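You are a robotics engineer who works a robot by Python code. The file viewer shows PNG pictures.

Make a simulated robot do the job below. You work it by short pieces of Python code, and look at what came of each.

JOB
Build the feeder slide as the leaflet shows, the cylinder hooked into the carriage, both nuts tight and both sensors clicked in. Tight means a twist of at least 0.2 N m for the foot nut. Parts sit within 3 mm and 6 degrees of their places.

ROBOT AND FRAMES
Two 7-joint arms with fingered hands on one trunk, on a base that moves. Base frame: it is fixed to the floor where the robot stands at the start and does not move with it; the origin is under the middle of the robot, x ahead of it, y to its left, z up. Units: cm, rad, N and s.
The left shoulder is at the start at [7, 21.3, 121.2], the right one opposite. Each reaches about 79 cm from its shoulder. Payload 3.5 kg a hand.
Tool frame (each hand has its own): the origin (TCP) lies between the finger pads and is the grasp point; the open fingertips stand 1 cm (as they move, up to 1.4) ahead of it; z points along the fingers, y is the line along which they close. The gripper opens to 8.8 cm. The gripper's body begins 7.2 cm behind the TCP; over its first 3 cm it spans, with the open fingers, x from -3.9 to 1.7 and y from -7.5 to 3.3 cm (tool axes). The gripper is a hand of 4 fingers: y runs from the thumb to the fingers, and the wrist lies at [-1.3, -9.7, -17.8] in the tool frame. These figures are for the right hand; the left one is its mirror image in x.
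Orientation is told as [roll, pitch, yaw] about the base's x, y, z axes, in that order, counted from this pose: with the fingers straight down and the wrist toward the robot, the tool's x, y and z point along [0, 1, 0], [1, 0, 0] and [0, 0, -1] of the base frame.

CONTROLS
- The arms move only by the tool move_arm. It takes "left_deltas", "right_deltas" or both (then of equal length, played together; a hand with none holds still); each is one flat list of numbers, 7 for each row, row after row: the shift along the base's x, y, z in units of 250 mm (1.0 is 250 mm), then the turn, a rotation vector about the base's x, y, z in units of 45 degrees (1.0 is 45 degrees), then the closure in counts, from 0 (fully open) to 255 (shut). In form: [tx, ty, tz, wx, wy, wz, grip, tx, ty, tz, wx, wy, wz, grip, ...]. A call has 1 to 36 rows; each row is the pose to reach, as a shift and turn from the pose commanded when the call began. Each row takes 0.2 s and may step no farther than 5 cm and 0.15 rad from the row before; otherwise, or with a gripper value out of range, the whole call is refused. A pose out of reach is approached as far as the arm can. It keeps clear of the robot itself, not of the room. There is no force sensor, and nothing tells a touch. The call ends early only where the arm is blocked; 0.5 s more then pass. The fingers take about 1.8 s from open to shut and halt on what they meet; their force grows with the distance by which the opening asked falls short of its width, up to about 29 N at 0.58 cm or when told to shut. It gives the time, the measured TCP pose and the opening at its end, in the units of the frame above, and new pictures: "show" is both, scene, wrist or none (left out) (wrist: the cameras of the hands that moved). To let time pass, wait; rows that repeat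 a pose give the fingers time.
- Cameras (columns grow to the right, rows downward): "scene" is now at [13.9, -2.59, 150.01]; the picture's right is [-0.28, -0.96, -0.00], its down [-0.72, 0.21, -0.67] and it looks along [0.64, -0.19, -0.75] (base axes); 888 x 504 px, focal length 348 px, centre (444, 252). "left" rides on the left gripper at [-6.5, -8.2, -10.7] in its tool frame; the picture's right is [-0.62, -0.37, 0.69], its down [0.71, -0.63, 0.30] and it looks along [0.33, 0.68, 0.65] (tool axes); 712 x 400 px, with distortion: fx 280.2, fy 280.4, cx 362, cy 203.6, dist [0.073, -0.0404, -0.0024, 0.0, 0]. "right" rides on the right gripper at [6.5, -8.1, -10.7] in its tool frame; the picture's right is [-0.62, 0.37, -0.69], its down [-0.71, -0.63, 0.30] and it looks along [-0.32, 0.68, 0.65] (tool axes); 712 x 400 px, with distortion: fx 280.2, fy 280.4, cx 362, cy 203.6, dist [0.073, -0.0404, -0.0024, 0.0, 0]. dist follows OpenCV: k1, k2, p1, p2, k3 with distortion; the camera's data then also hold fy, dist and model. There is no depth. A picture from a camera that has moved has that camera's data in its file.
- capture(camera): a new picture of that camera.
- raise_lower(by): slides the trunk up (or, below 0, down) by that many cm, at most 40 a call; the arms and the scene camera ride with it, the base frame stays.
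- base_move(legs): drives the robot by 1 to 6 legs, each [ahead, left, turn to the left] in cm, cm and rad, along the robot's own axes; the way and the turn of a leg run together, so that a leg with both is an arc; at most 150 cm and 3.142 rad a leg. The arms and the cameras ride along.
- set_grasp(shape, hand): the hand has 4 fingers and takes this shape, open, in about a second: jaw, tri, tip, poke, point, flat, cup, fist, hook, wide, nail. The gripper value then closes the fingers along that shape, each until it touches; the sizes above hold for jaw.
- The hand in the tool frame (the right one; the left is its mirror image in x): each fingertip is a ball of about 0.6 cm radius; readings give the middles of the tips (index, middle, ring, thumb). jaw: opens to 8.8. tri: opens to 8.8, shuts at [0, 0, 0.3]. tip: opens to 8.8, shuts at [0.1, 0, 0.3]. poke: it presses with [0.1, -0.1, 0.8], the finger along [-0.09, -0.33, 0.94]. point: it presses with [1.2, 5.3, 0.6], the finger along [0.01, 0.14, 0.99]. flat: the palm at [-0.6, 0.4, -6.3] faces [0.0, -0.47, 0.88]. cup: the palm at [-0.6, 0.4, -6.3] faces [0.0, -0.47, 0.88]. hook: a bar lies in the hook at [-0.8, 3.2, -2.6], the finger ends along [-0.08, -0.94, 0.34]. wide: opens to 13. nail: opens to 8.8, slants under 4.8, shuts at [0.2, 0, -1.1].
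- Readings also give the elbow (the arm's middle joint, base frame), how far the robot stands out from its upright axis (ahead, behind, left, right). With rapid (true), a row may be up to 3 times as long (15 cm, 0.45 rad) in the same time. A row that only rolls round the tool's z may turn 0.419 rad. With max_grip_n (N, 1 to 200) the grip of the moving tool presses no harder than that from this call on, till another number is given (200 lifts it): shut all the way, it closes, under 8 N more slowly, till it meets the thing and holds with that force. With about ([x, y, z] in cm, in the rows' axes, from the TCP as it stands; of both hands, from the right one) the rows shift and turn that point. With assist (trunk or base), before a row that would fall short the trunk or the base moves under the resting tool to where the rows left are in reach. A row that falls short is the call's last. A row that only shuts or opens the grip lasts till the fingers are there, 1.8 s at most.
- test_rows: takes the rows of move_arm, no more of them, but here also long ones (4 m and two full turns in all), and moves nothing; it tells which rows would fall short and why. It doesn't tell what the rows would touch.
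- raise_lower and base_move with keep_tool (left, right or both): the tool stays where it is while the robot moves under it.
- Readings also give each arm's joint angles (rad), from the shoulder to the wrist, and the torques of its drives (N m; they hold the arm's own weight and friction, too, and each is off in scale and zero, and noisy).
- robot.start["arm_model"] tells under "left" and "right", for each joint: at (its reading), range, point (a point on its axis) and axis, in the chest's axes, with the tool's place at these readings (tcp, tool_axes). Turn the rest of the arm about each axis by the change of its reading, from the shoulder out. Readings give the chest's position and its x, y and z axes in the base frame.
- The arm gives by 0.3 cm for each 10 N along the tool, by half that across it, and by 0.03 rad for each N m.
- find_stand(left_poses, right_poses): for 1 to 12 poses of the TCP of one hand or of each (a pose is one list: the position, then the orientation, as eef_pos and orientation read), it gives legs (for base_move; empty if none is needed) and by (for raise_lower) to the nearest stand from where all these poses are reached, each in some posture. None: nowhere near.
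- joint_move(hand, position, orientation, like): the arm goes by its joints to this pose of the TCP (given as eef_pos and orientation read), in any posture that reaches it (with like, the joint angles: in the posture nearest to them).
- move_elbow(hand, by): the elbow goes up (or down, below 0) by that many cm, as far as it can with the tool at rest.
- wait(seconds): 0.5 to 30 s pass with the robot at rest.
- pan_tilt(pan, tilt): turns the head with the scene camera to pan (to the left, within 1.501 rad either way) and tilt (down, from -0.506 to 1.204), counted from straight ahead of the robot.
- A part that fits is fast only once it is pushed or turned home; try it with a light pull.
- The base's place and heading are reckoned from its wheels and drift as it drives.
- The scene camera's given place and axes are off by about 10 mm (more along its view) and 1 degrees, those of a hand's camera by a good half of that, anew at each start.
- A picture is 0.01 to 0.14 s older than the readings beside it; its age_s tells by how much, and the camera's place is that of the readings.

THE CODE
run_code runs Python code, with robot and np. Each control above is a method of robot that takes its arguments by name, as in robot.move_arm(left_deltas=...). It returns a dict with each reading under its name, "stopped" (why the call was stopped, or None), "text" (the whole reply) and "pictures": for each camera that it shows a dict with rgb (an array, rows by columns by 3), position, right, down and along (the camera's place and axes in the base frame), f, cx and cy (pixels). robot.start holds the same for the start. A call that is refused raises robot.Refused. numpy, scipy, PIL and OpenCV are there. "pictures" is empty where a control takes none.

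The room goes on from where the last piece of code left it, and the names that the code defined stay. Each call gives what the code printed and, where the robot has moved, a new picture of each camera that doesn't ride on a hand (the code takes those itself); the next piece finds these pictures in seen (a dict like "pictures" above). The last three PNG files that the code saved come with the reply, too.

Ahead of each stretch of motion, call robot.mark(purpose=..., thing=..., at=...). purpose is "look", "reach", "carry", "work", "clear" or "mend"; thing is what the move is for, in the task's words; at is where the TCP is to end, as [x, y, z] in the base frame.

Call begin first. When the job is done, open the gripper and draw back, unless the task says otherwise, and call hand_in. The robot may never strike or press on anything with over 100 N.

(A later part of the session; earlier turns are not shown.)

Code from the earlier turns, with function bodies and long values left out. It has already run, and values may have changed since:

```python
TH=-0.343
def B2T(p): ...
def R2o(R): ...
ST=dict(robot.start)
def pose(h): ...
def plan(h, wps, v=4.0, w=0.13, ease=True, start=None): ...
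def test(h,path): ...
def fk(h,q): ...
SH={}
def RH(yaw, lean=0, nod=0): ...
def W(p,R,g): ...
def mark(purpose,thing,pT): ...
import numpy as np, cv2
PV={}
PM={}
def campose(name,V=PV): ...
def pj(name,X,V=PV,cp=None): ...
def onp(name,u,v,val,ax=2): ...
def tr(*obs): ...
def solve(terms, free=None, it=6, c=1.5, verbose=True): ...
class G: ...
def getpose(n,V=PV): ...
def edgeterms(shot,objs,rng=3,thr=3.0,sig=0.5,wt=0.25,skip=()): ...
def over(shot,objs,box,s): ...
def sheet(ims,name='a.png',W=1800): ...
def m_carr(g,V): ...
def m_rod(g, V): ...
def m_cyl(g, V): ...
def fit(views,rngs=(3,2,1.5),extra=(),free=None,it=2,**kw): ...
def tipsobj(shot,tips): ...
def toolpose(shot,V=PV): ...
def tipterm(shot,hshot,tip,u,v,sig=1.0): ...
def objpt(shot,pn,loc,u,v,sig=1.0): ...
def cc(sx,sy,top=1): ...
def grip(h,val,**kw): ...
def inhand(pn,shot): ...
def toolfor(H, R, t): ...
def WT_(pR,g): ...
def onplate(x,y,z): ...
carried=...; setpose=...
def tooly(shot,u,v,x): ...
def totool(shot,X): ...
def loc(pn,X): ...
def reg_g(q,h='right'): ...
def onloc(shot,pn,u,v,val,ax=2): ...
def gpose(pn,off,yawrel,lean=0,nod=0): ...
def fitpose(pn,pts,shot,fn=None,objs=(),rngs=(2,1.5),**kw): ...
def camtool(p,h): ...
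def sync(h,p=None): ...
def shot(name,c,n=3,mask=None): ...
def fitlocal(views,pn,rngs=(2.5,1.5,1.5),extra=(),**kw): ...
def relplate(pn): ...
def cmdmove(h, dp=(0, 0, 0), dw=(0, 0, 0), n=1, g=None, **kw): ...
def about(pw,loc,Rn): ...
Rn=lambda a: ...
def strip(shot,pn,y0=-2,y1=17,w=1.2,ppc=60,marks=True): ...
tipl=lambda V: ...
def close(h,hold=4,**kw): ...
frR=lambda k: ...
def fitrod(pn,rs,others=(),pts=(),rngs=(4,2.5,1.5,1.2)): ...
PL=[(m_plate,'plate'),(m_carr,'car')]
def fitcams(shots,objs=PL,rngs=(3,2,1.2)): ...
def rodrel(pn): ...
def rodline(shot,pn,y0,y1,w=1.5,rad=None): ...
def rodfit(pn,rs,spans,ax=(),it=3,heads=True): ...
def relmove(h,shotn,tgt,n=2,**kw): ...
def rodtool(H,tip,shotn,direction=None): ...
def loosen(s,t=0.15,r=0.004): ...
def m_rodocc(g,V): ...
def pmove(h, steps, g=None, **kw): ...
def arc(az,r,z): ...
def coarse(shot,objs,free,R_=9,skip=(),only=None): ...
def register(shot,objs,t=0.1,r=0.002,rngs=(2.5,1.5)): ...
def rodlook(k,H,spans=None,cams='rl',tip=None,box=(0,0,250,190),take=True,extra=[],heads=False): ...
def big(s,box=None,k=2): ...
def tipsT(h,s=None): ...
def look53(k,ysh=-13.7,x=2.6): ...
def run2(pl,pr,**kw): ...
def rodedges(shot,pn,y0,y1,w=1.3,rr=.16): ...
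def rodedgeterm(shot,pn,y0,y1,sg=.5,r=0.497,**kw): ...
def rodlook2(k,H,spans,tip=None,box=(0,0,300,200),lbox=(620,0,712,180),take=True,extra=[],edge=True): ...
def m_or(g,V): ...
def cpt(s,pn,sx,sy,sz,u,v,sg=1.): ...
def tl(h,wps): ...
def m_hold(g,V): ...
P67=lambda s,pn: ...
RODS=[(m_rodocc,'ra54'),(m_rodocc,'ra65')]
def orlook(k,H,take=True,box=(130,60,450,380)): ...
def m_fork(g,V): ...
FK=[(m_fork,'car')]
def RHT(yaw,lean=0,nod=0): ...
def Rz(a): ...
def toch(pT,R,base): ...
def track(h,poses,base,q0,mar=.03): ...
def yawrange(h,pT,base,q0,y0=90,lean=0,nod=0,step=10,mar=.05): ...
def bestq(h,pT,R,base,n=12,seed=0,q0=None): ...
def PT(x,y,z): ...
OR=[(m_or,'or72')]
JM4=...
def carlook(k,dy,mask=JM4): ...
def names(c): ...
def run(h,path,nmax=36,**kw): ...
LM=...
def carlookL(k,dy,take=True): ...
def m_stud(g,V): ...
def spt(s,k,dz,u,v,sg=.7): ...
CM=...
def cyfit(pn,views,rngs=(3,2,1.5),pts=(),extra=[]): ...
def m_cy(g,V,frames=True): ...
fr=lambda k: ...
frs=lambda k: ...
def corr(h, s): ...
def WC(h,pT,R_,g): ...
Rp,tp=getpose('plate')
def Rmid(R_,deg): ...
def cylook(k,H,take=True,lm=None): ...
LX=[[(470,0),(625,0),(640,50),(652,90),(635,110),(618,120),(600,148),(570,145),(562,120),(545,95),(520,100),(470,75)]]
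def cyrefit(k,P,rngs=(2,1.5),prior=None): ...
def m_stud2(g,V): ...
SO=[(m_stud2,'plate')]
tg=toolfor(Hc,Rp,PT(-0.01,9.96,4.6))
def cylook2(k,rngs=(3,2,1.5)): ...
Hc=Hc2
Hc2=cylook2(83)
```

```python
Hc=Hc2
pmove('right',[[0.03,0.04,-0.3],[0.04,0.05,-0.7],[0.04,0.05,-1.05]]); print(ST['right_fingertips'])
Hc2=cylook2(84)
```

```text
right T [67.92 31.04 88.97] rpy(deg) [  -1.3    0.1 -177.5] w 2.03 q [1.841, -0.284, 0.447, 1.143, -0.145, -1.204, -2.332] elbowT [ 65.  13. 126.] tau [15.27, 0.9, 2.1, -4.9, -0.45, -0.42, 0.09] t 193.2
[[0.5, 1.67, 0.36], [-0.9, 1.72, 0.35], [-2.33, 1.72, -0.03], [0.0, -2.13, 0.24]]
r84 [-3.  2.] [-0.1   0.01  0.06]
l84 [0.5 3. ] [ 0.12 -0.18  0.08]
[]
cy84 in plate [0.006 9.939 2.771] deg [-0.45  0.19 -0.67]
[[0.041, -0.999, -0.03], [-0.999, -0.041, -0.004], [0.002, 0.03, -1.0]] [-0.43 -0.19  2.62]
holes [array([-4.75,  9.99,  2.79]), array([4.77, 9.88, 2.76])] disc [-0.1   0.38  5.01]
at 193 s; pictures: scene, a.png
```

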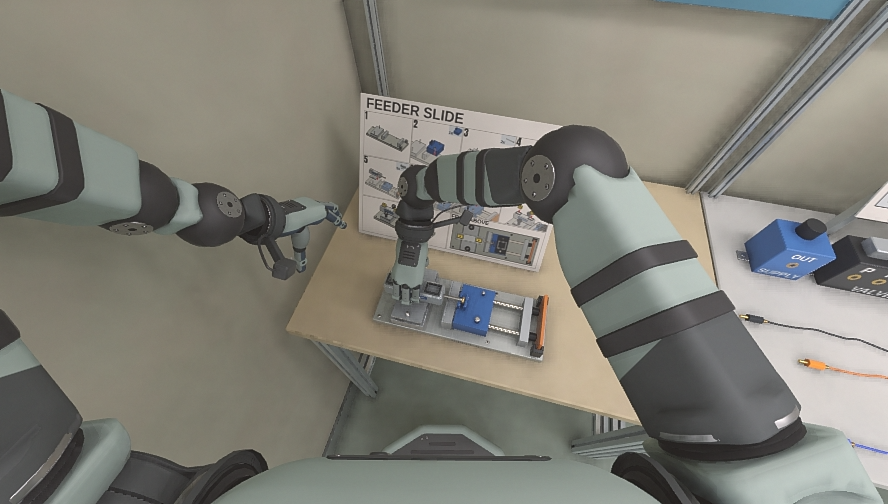

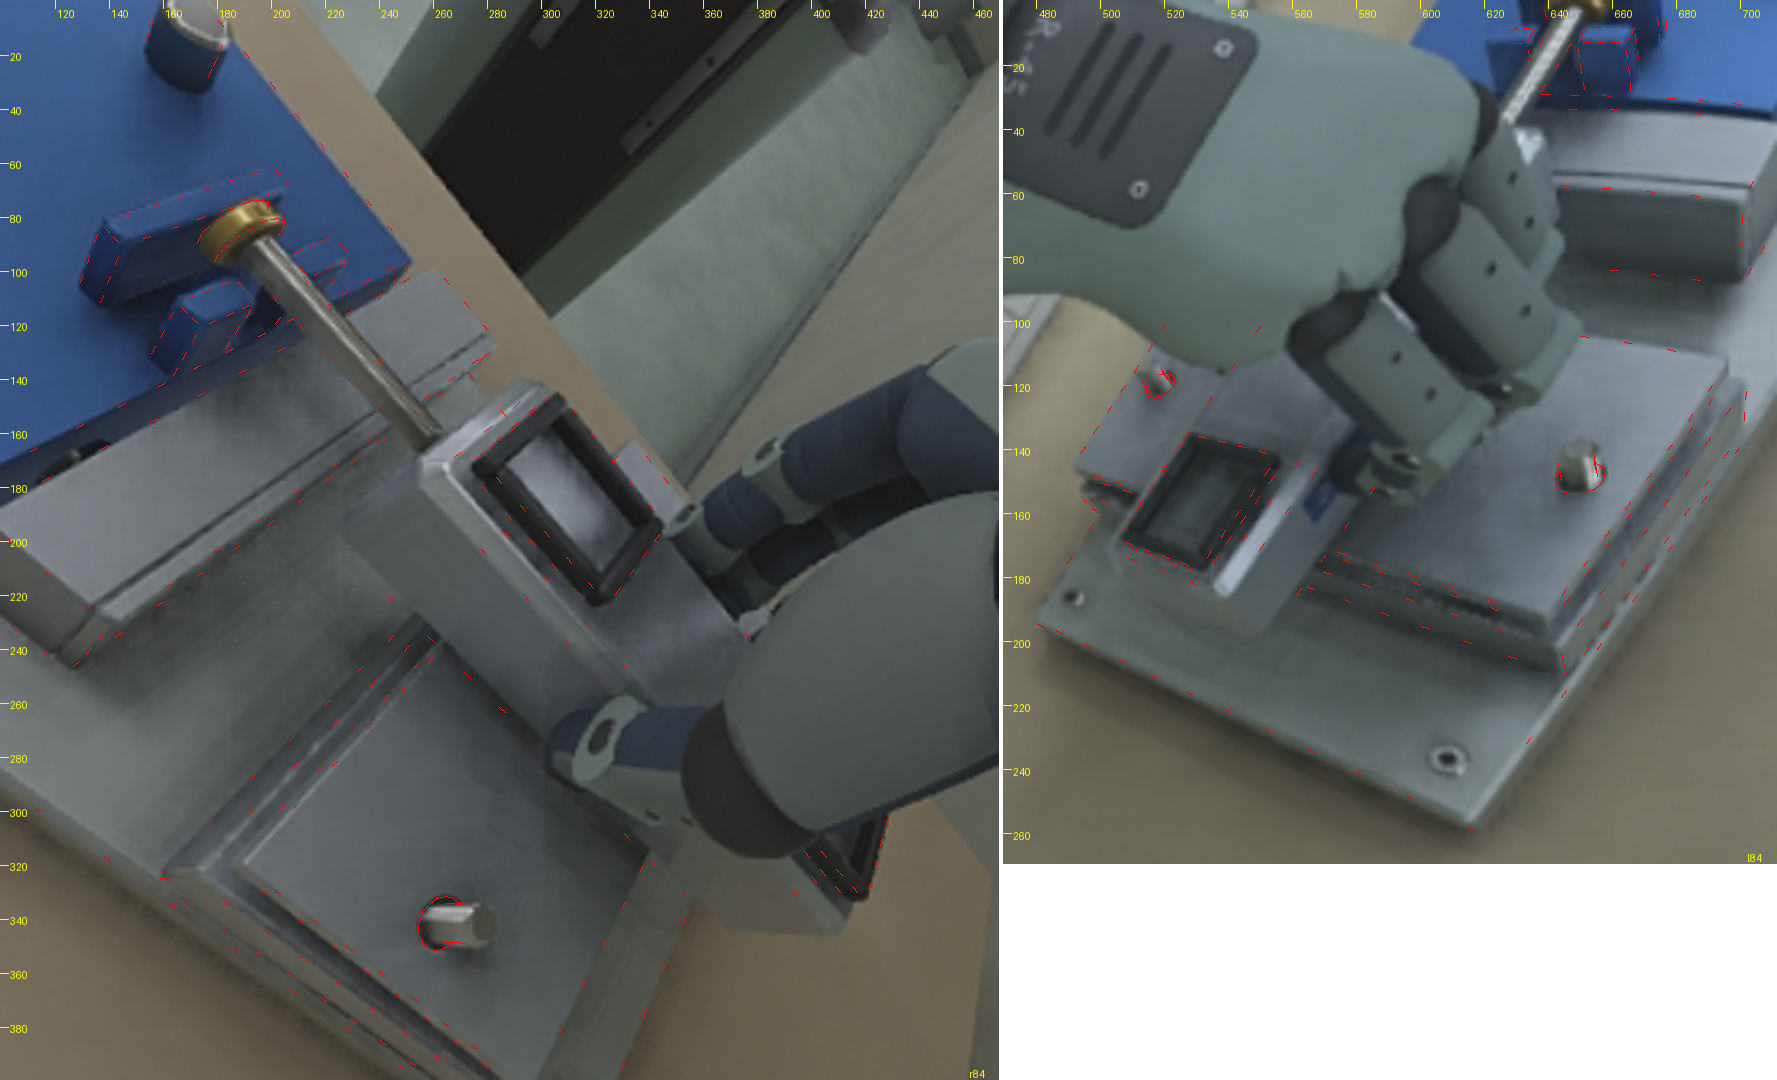

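```python
Hc=Hc2
pmove('right',[[0,0,-0.35],[0,0,-0.62],[0,0,-0.8]]); print(ST['right_fingertips'])
Hc2=cylook2(85)
```

```text
right T [67.87 31.11 88.32] rpy(deg) [  -1.5    0.1 -177.5] w 2.03 q [1.822, -0.291, 0.438, 1.127, -0.148, -1.199, -2.337] elbowT [ 65.  13. 125.] tau [13.75, 0.67, 1.58, -4.5, -0.34, -0.11, 0.05] t 194.2
[[0.5, 1.67, 0.36], [-0.9, 1.72, 0.35], [-2.33, 1.72, -0.03], [0.0, -2.13, 0.24]]
r85 [-1.5  3.5] [-0.12 -0.09  0.02]
l85 [1. 3.] [ 0.14 -0.14  0.09]
[]
cy85 in plate [-0.013  9.949  2.162] deg [ 0.04  0.03 -0.6 ]
[[0.041, -0.999, -0.025], [-0.999, -0.041, -0.0], [-0.001, 0.025, -1.0]] [-0.43 -0.21  2.59]
holes [array([-4.77, 10.  ,  2.17]), array([4.75, 9.9 , 2.16])] disc [-0.11  0.37  4.32]
at 194 s; pictures: scene, a.png
```

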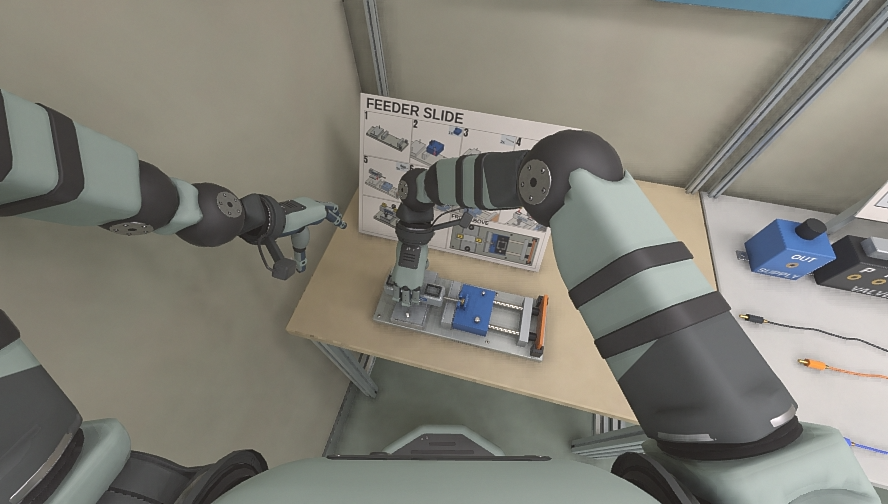

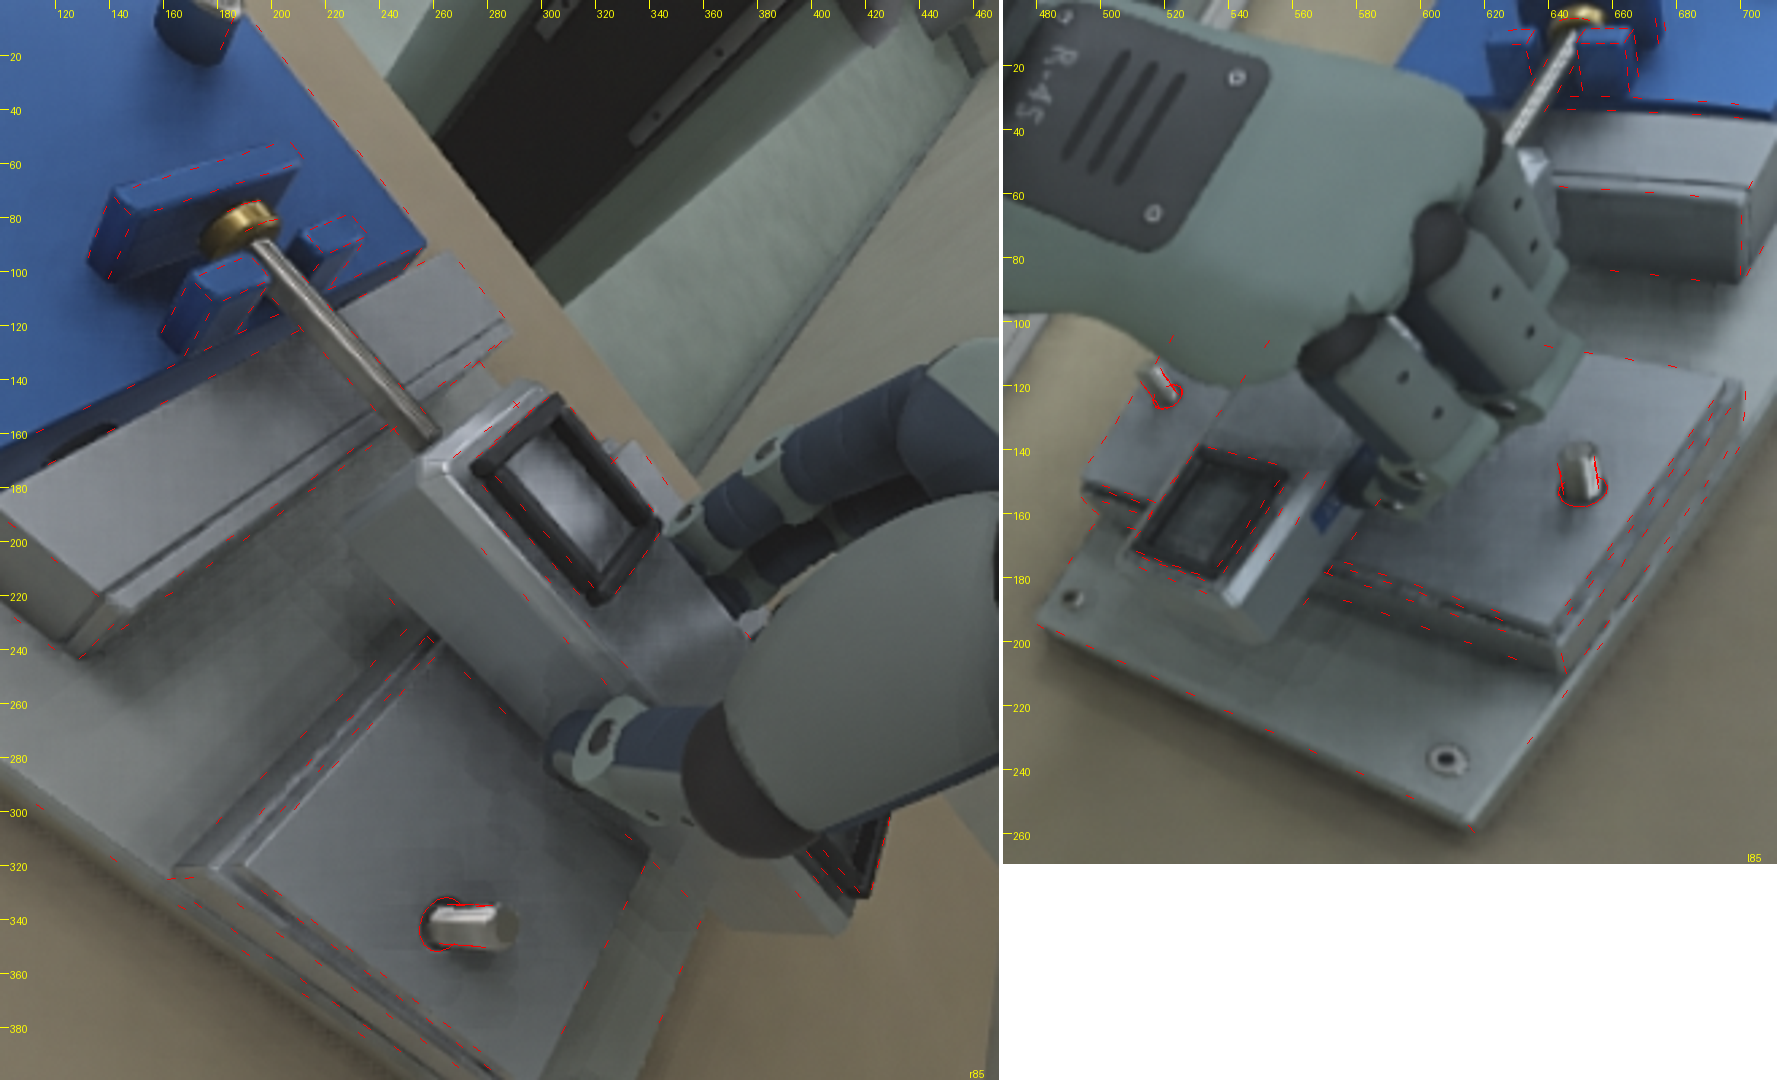

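```python
R_,t_=getpose('cy85'); setpose('cyl',R_,t_,(.05,.05,.05,0,0,.003)); PV['P.ph']=PM['P.ph']=2.13
CY=[(m_cy,'cyl')]
p0=B2T(pose('right')[0]); Rcur=pose('right')[1]
mark('clear','cylinder',p0+[0,0,5])
pmove('right',[[0,0,0.1,135]])
path=plan('right',[W(p0+[0,0,2.5],Rcur,135),W(p0+[0.2,-1.5,6],RH(176),130),W([74,12,97],RH(125),130),W([84,-3,99],RH(78),130),W([92,-8,99],RH(50),130)],v=3.6,w=0.145)
print(len(path),[ (B2T(a).round(1).tolist(),round(np.degrees(R2o(b)[2]-TH))) for a,b,c in path]); test('right',path)
```

```text
right T [67.81 31.03 88.24] rpy(deg) [  -1.4   -0.  -177.6] w 2.63 q [1.822, -0.29, 0.438, 1.127, -0.148, -1.201, -2.335] elbowT [ 65.  13. 125.] tau [14.16, 1.35, 1.47, -4.5, -0.18, 0.01, 0.06] t 194.8
19 [([67.9, 31.1, 90.2], 182), ([68.0, 30.1, 93.7], 178), ([68.5, 28.3, 94.9], 170), ([69.2, 26.0, 95.5], 162), ([70.1, 23.2, 95.9], 154), ([71.1, 20.2, 96.2], 147), ([72.2, 17.1, 96.5], 139), ([73.3, 14.0, 96.8], 131), ([74.3, 11.2, 97.1], 123), ([75.6, 8.4, 97.5], 115), ([77.2, 5.6, 98.0], 107), ([79.1, 3.0, 98.4], 99), ([81.0, 0.5, 98.8], 91), ([82.9, -1.8, 99.0], 83), ([84.8, -3.8, 99.0], 75), ([86.9, -5.4, 99.0], 67), ([89.3, -6.8, 99.0], 59), ([91.1, -7.6, 99.0], 53), ([92.0, -8.0, 99.0], 50)]
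every row is in reach
right fingertips at the last pose, as now bent (base frame): [[85.9, -36.7, 98.6], [86.5, -37.8, 98.7], [87.2, -39.2, 99.0], [81.5, -39.8, 98.8]]
at 195 s; pictures: scene
```

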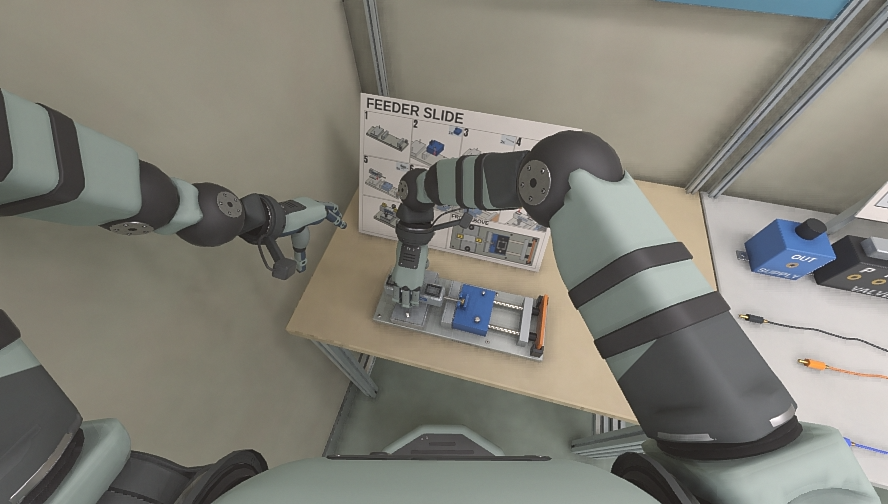

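```python
grip('right',135)
assert ST['right_gripper_width']>3.9
mark('reach','first nut',[110,-7.5,85])
run('right',path,nmax=20)
shot('r86','right',mask=JM4); shot('s86','scene',mask=[]); shot('l86','left',mask=LM)
big('r86',k=2.4).save('a.png'); big('l86',k=2.4).save('b.png')
```

```text
right T [67.85 31.1  88.23] rpy(deg) [  -1.4    0.2 -177.5] w 4.16 q [1.822, -0.29, 0.438, 1.129, -0.147, -1.197, -2.335] elbowT [ 65.  13. 125.] tau [14.72, 1.09, 1.83, -4.69, -0.27, -0.29, 0.05] t 195.6
[[0.55, 2.68, 0.43], [-0.98, 2.76, 0.32], [-2.39, 2.69, 0.03], [-0.02, -2.78, 0.16]] None
right T [91.82 -8.05 99.02] rpy(deg) [-0.1  0.3 50.1] w 4.16 q [2.323, 0.918, 0.279, 1.457, 0.227, -0.513, -1.419] elbowT [ 61. -22. 131.] tau [11.82, -6.39, 3.93, -3.82, -0.6, 0.18, 0.07] t 200.5
at 201 s; pictures: scene, a.png, b.png
```

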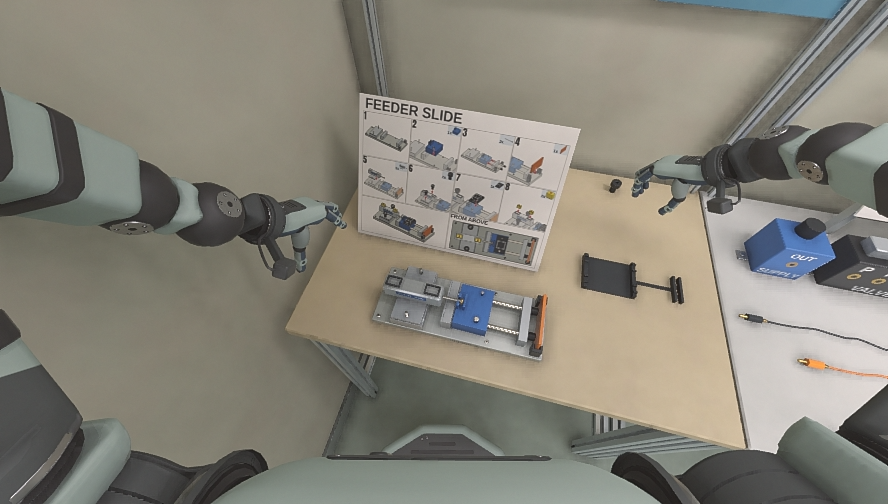

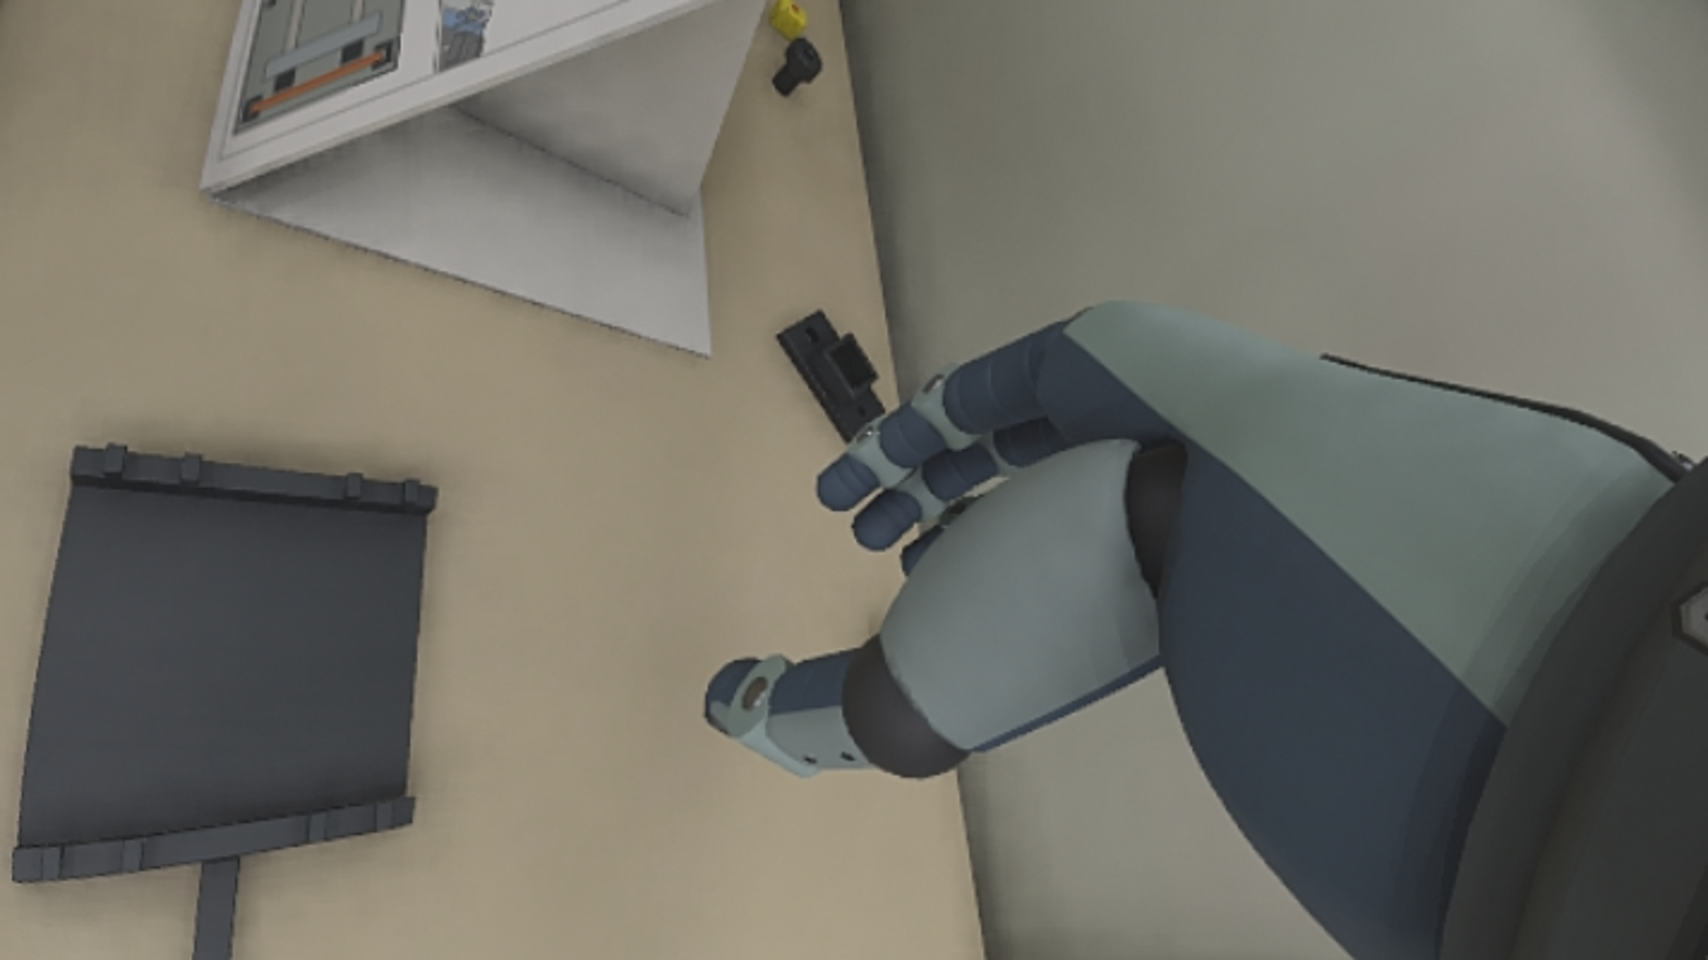

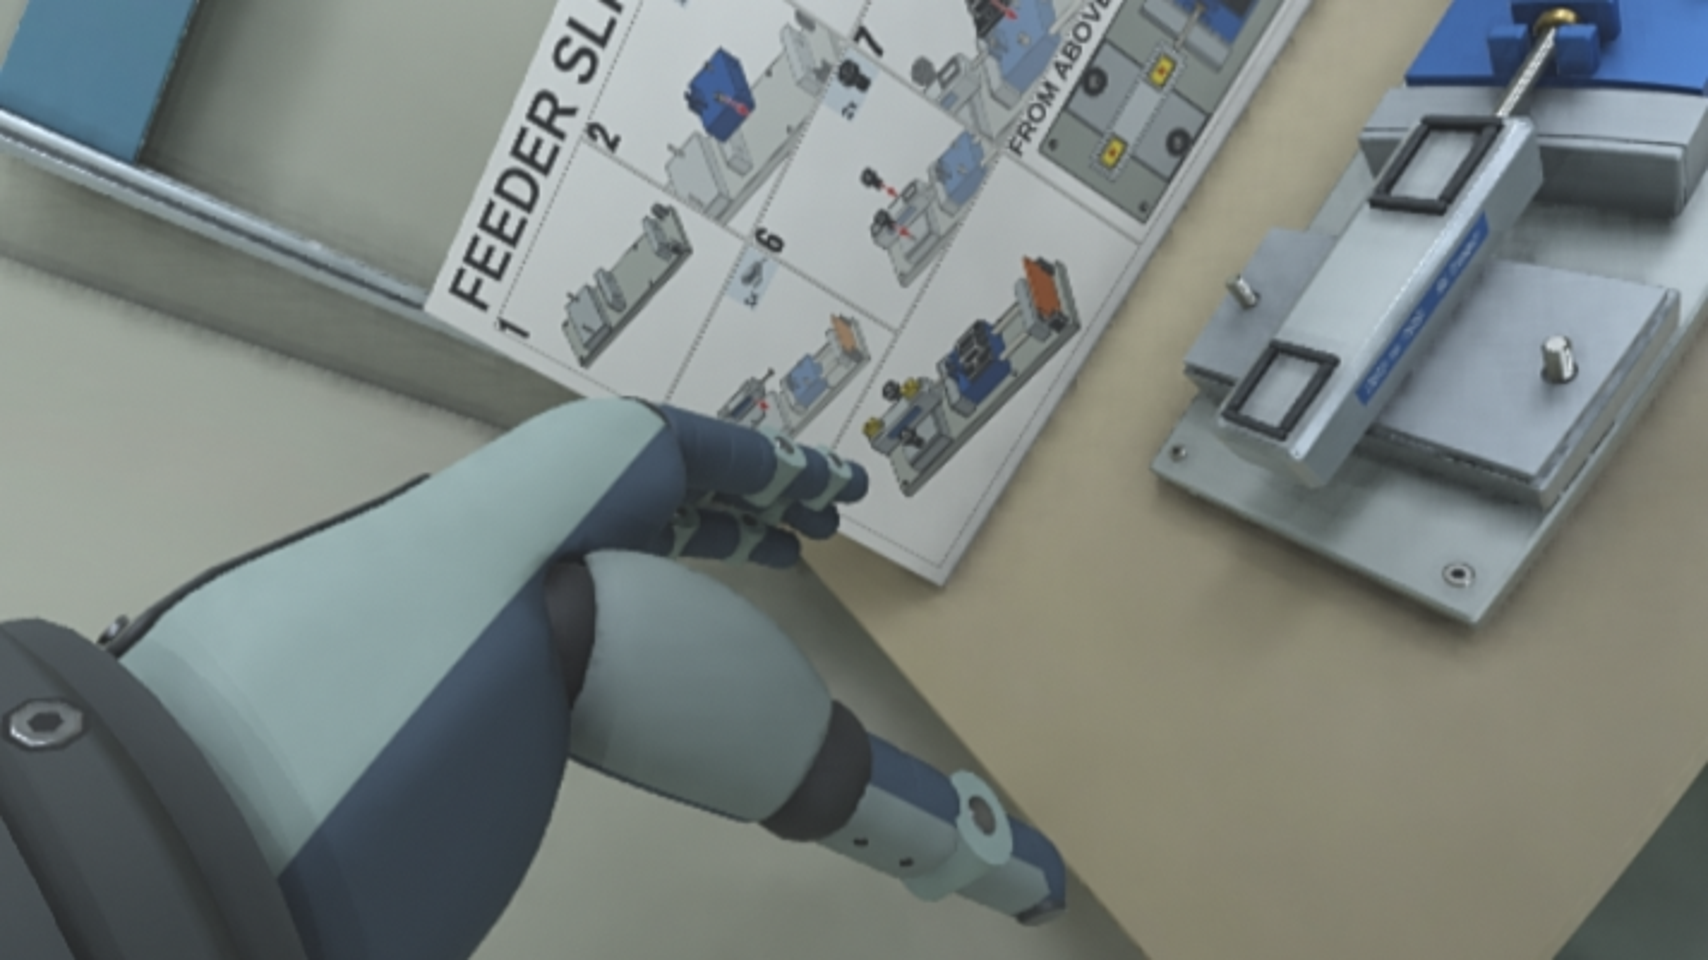

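```python
ZT=82.08
print('nut2',onp('r86',325.5,36.5,ZT,2),'sensor',onp('r86',327,11,ZT+.3,2))
print('nest corners',[onp('r86',*p,ZT+.6,2) for p in ((324,139),(342,129),(368,169),(352,182))])
print('leaflet base',[onp('r86',*p,ZT+.2,2) for p in ((85,80),(296,148),(292,80),(288,89),(188,44))])
print('table back edge',[onp('r86',*p,ZT,2) for p in ((351,2),(372,150),(400,325),(411,398))])
print('table corners',onp('s86',286,329,ZT,2),onp('s86',700,194,ZT,2),onp('s86',749,447,ZT,2))
print('nut1',onp('s86',612.5,191,ZT,2))
sheet([over('r86',[],(290,0,380,60),10),over('r86',[],(310,115,390,195),10),over('s86',[],(560,140,740,215),5),over('r67',[],(440,70,620,170),4.5)])
```

```text
nut2 [107.67  31.01  82.08] sensor [108.4   36.87  82.38]
nest corners [array([104.75,  10.29,  82.68]), array([108.45,  13.26,  82.68]), array([113.15,   7.71,  82.68]), array([109.25,   4.69,  82.68])]
leaflet base [array([81.39,  7.83, 82.28]), array([100.36,   7.71,  82.28]), array([100.42,  18.18,  82.28]), array([99.7 , 16.35, 82.28]), array([88.16, 15.98, 82.28])]
table back edge [array([115.6 ,  45.32,  82.08]), array([115.53,  12.08,  82.08]), array([116.  , -15.57,  82.08]), array([115.97, -24.21,  82.08])]
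table corners [55.83 54.63 82.08] [114.72 -29.6   82.08] [ 56.93 -30.42  82.08]
nut1 [110.09  -8.08  82.08]
at 201 s; pictures: a.png
```

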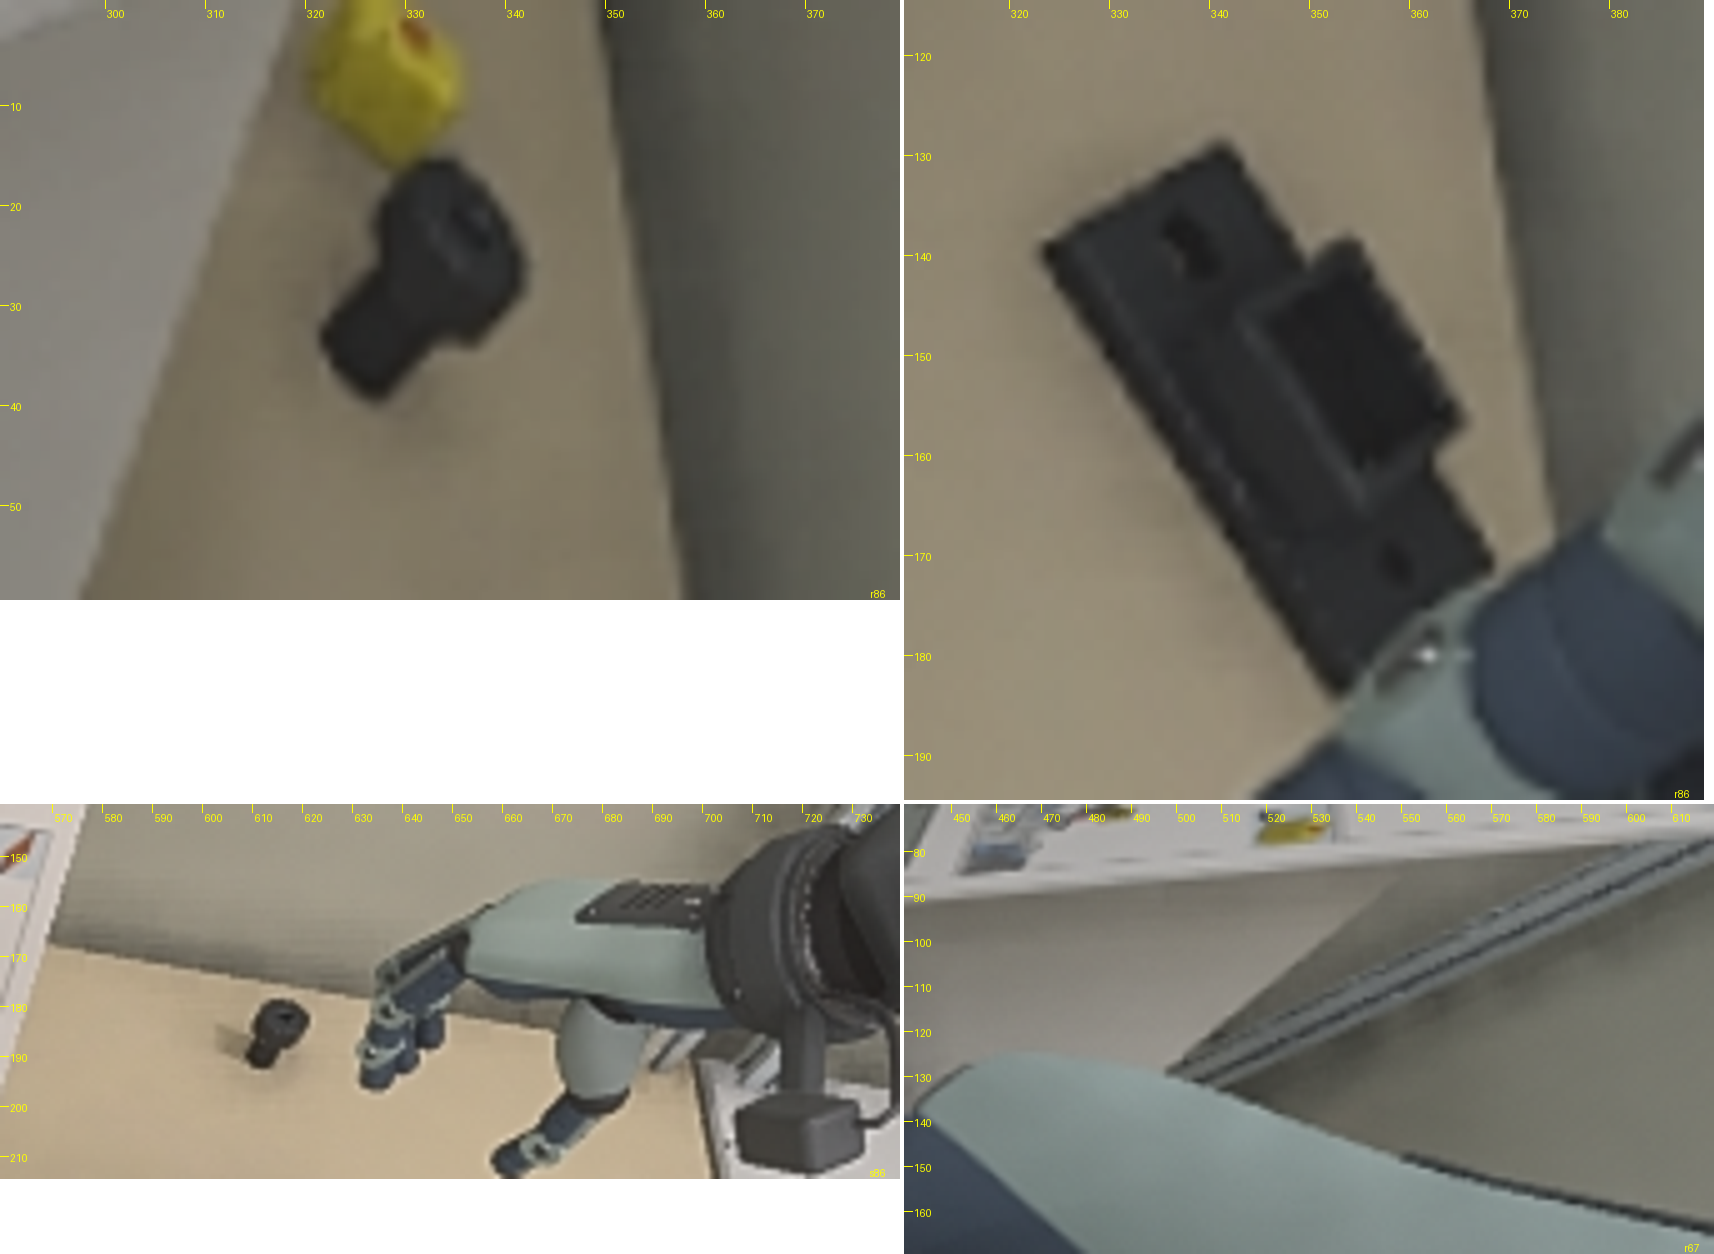

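```python
sheet([over('r85',[],(200,0,712,230),2.2),over('l78',[],(500,0,712,200),3),over('r81',[],(200,0,712,230),2.2),over('l77',[],(500,0,712,200),3)])
```

```text
at 201 s; pictures: a.png
```

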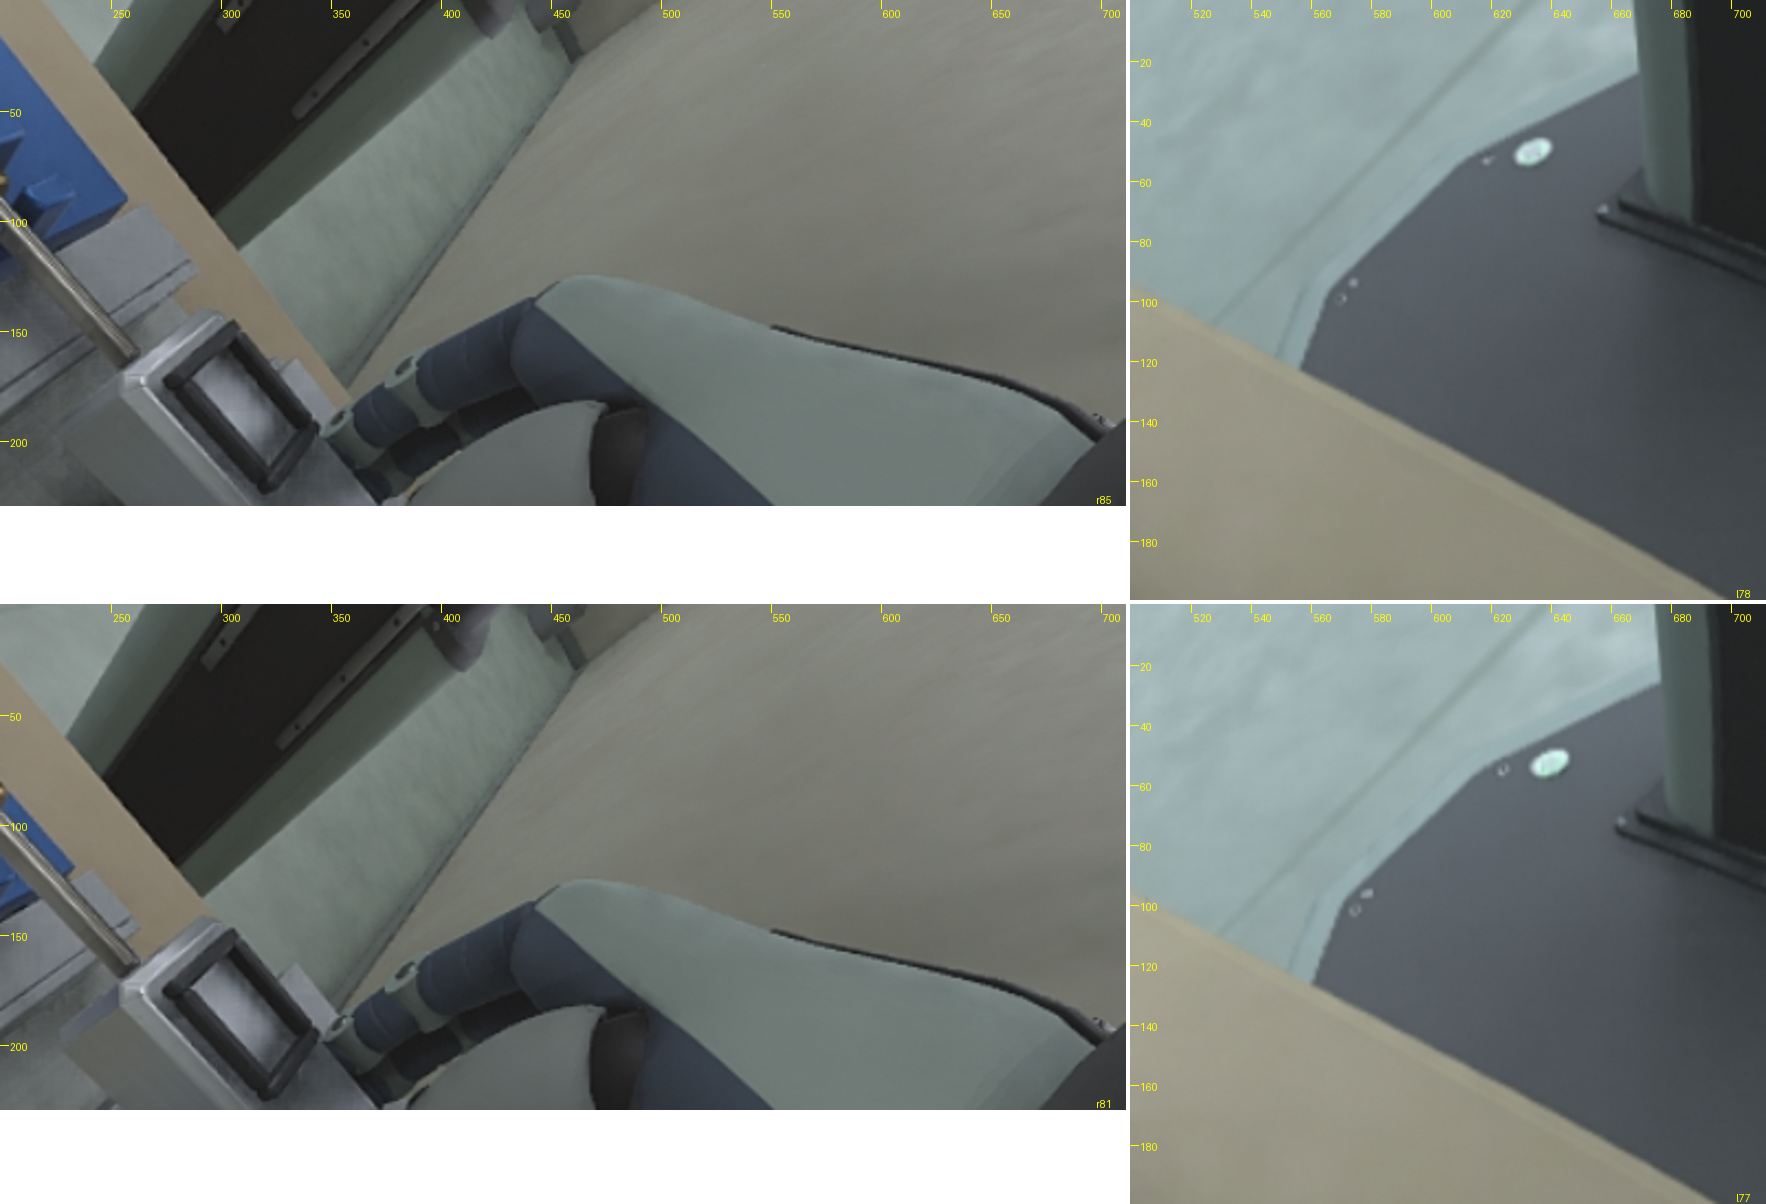

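```python
for z in (20,28,36):
    print(z,[ (onp('l77',u,v,z,2)[:2]-[28.4,7.4]).round(1).tolist() for u,v in ((560,125),(571,97),(614,55),(675,26),(662,74),(678,60),(684,75),(694,78),(711,93))])
c=np.array([28.24,15.64]); M=Rz(0.248)[:2,:2]
for u,v in ((230,45),(245,58),(278,87),(292,98),(398,22),(412,30),(425,12),(262,0)):
    o=campose('r81')[0]; q=onp('r81',u,v,30.,0); d=q-o
    o2=np.r_[M.T@(o[:2]-c),o[2]]; d2=np.r_[M.T@d[:2],d[2]]
    print((u,v),[ (o2+d2*(x-o2[0])/d2[0]).round(1).tolist() for x in (5,-5,-12)])
```

```text
20 [[11.2, -22.5], [4.3, -26.4], [-8.1, -26.6], [-18.1, -20.6], [-7.5, -14.4], [-11.3, -14.2], [-8.8, -10.8], [-8.9, -8.8], [-7.5, -4.1]]
28 [[13.4, -17.8], [7.1, -21.3], [-4.0, -21.4], [-13.0, -16.0], [-3.4, -10.4], [-6.9, -10.3], [-4.6, -7.2], [-4.8, -5.4], [-3.4, -1.2]]
36 [[15.5, -13.0], [9.9, -16.2], [0.1, -16.3], [-8.0, -11.5], [0.6, -6.5], [-2.5, -6.4], [-0.5, -3.6], [-0.6, -2.1], [0.6, 1.7]]
(230, 45) [[5.0, -9.4, 62.9], [-5.0, -11.2, 53.9], [-12.0, -12.4, 47.7]]
(245, 58) [[5.0, -6.7, 63.0], [-5.0, -7.8, 54.1], [-12.0, -8.7, 47.9]]
(278, 87) [[5.0, -0.1, 63.3], [-5.0, 0.2, 54.5], [-12.0, 0.5, 48.3]]
(292, 98) [[5.0, 2.8, 63.7], [-5.0, 3.8, 55.0], [-12.0, 4.5, 48.8]]
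(398, 22) [[5.0, 5.9, 86.8], [-5.0, 7.6, 83.3], [-12.0, 8.8, 80.9]]
(412, 30) [[5.0, 7.9, 87.7], [-5.0, 10.0, 84.4], [-12.0, 11.6, 82.1]]
(425, 12) [[5.0, 7.3, 90.2], [-5.0, 9.3, 87.5], [-12.0, 10.7, 85.6]]
(262, 0) [[5.0, -8.8, 73.3], [-5.0, -10.4, 66.8], [-12.0, -11.5, 62.2]]
at 201 s; pictures: none, as the robot has not moved
```

```python
from PIL import ImageDraw
def armpts(h,q,base):
    X,Y,hd,dz=base; c=np.array([X+.3*np.cos(hd)+.3*np.sin(hd),Y+.3*np.sin(hd)-.3*np.cos(hd),120.86+dz]); M=Rz(hd)
    out=fk(h,np.array(q,float)); return c+out[2]@M.T,c+M@out[0],M@out[1]
def curbase(): 
    x,y,hd=ST['robot x, y, heading']; p_=B2T([x,y,0]); return (p_[0],p_[1],hd-TH,ST['chest position'][2]-120.86)
print(curbase()); P_,tc,Rt_=armpts('right',ST['right_joint angles'],curbase()); print(P_.round(1),tc,B2T(pose('right')[0]))
def drawballs(s,balls,box,k):
    im=big(s,box,k); d=ImageDraw.Draw(im); o,Rc=campose(s)
    for c,r in balls:
        v=c-o; v/=np.linalg.norm(v); a=np.cross(v,[0,0,1.]); a/=np.linalg.norm(a); b=np.cross(v,a); th=np.linspace(0,2*np.pi,41)
        uv=pj(s,c+r*(np.cos(th)[:,None]*a+np.sin(th)[:,None]*b)); d.line([((u-box[0])*k,(w-box[1])*k) for u,w in uv],fill=(255,0,0))
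    return im
def balls(P_,tc,Rt_):
    B_=[(P_[3],5.5),(P_[5],3.8),(P_[4],4.0),(P_[6],3.7)]
    B_+=[(tc+Rt_@np.array(c),r) for c,r in (([6.8,-8.6,-11.5],2.6),([-1.3,-3.5,-9.5],3.5))]
    return B_
P81=armpts('right',[1.906,-0.281,0.476,1.178,-0.131,-1.232,-2.311],curbase())
shot('s86b','scene',mask=[])
SH['s81x']=dict(SH['s86']); 
P85=armpts('right',[1.885,0.269,0.527,1.593,0.428,0.34,-0.29],(28.4,7.4,0,0))
sheet([drawballs('s86',balls(P_,tc,Rt_),(600,80,888,260),3.5),drawballs('s55',balls(*P85),(470,80,888,300),3.),drawballs('s81',balls(*P81),(360,90,680,320),3.)])
print('leaflet top right',tr(('s86',580.5,129),('s55',439,114.5),('r67',684.5,72)),'top left',tr(('s86',361.5,93.5),('s55',212,114),('l86',176.5,129.5)))
```

```text
(np.float64(28.23581489121164), np.float64(15.636948469226052), 0.24800000000000003, -0.09000000000000341)
[[ 38.6   3.1 120.8]
 [ 40.3  -3.5 120.8]
 [ 45.8  -9.3 124.5]
 [ 60.9 -21.9 131.5]
 [ 80.6 -17.6 121.8]
 [ 86.  -16.7 117.1]
 [ 88.1 -14.2 112.7]] [91.30149833 -8.57384468 99.32068676] [91.79760893 -8.12818153 99.09723726]
leaflet top right (array([ 96.43,   7.77, 108.43]), [0.14, 0.07, 0.07]) top left (array([ 96.77,  49.76, 108.06]), [0.24, 0.06, 0.21])
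at 201 s; pictures: a.png
```

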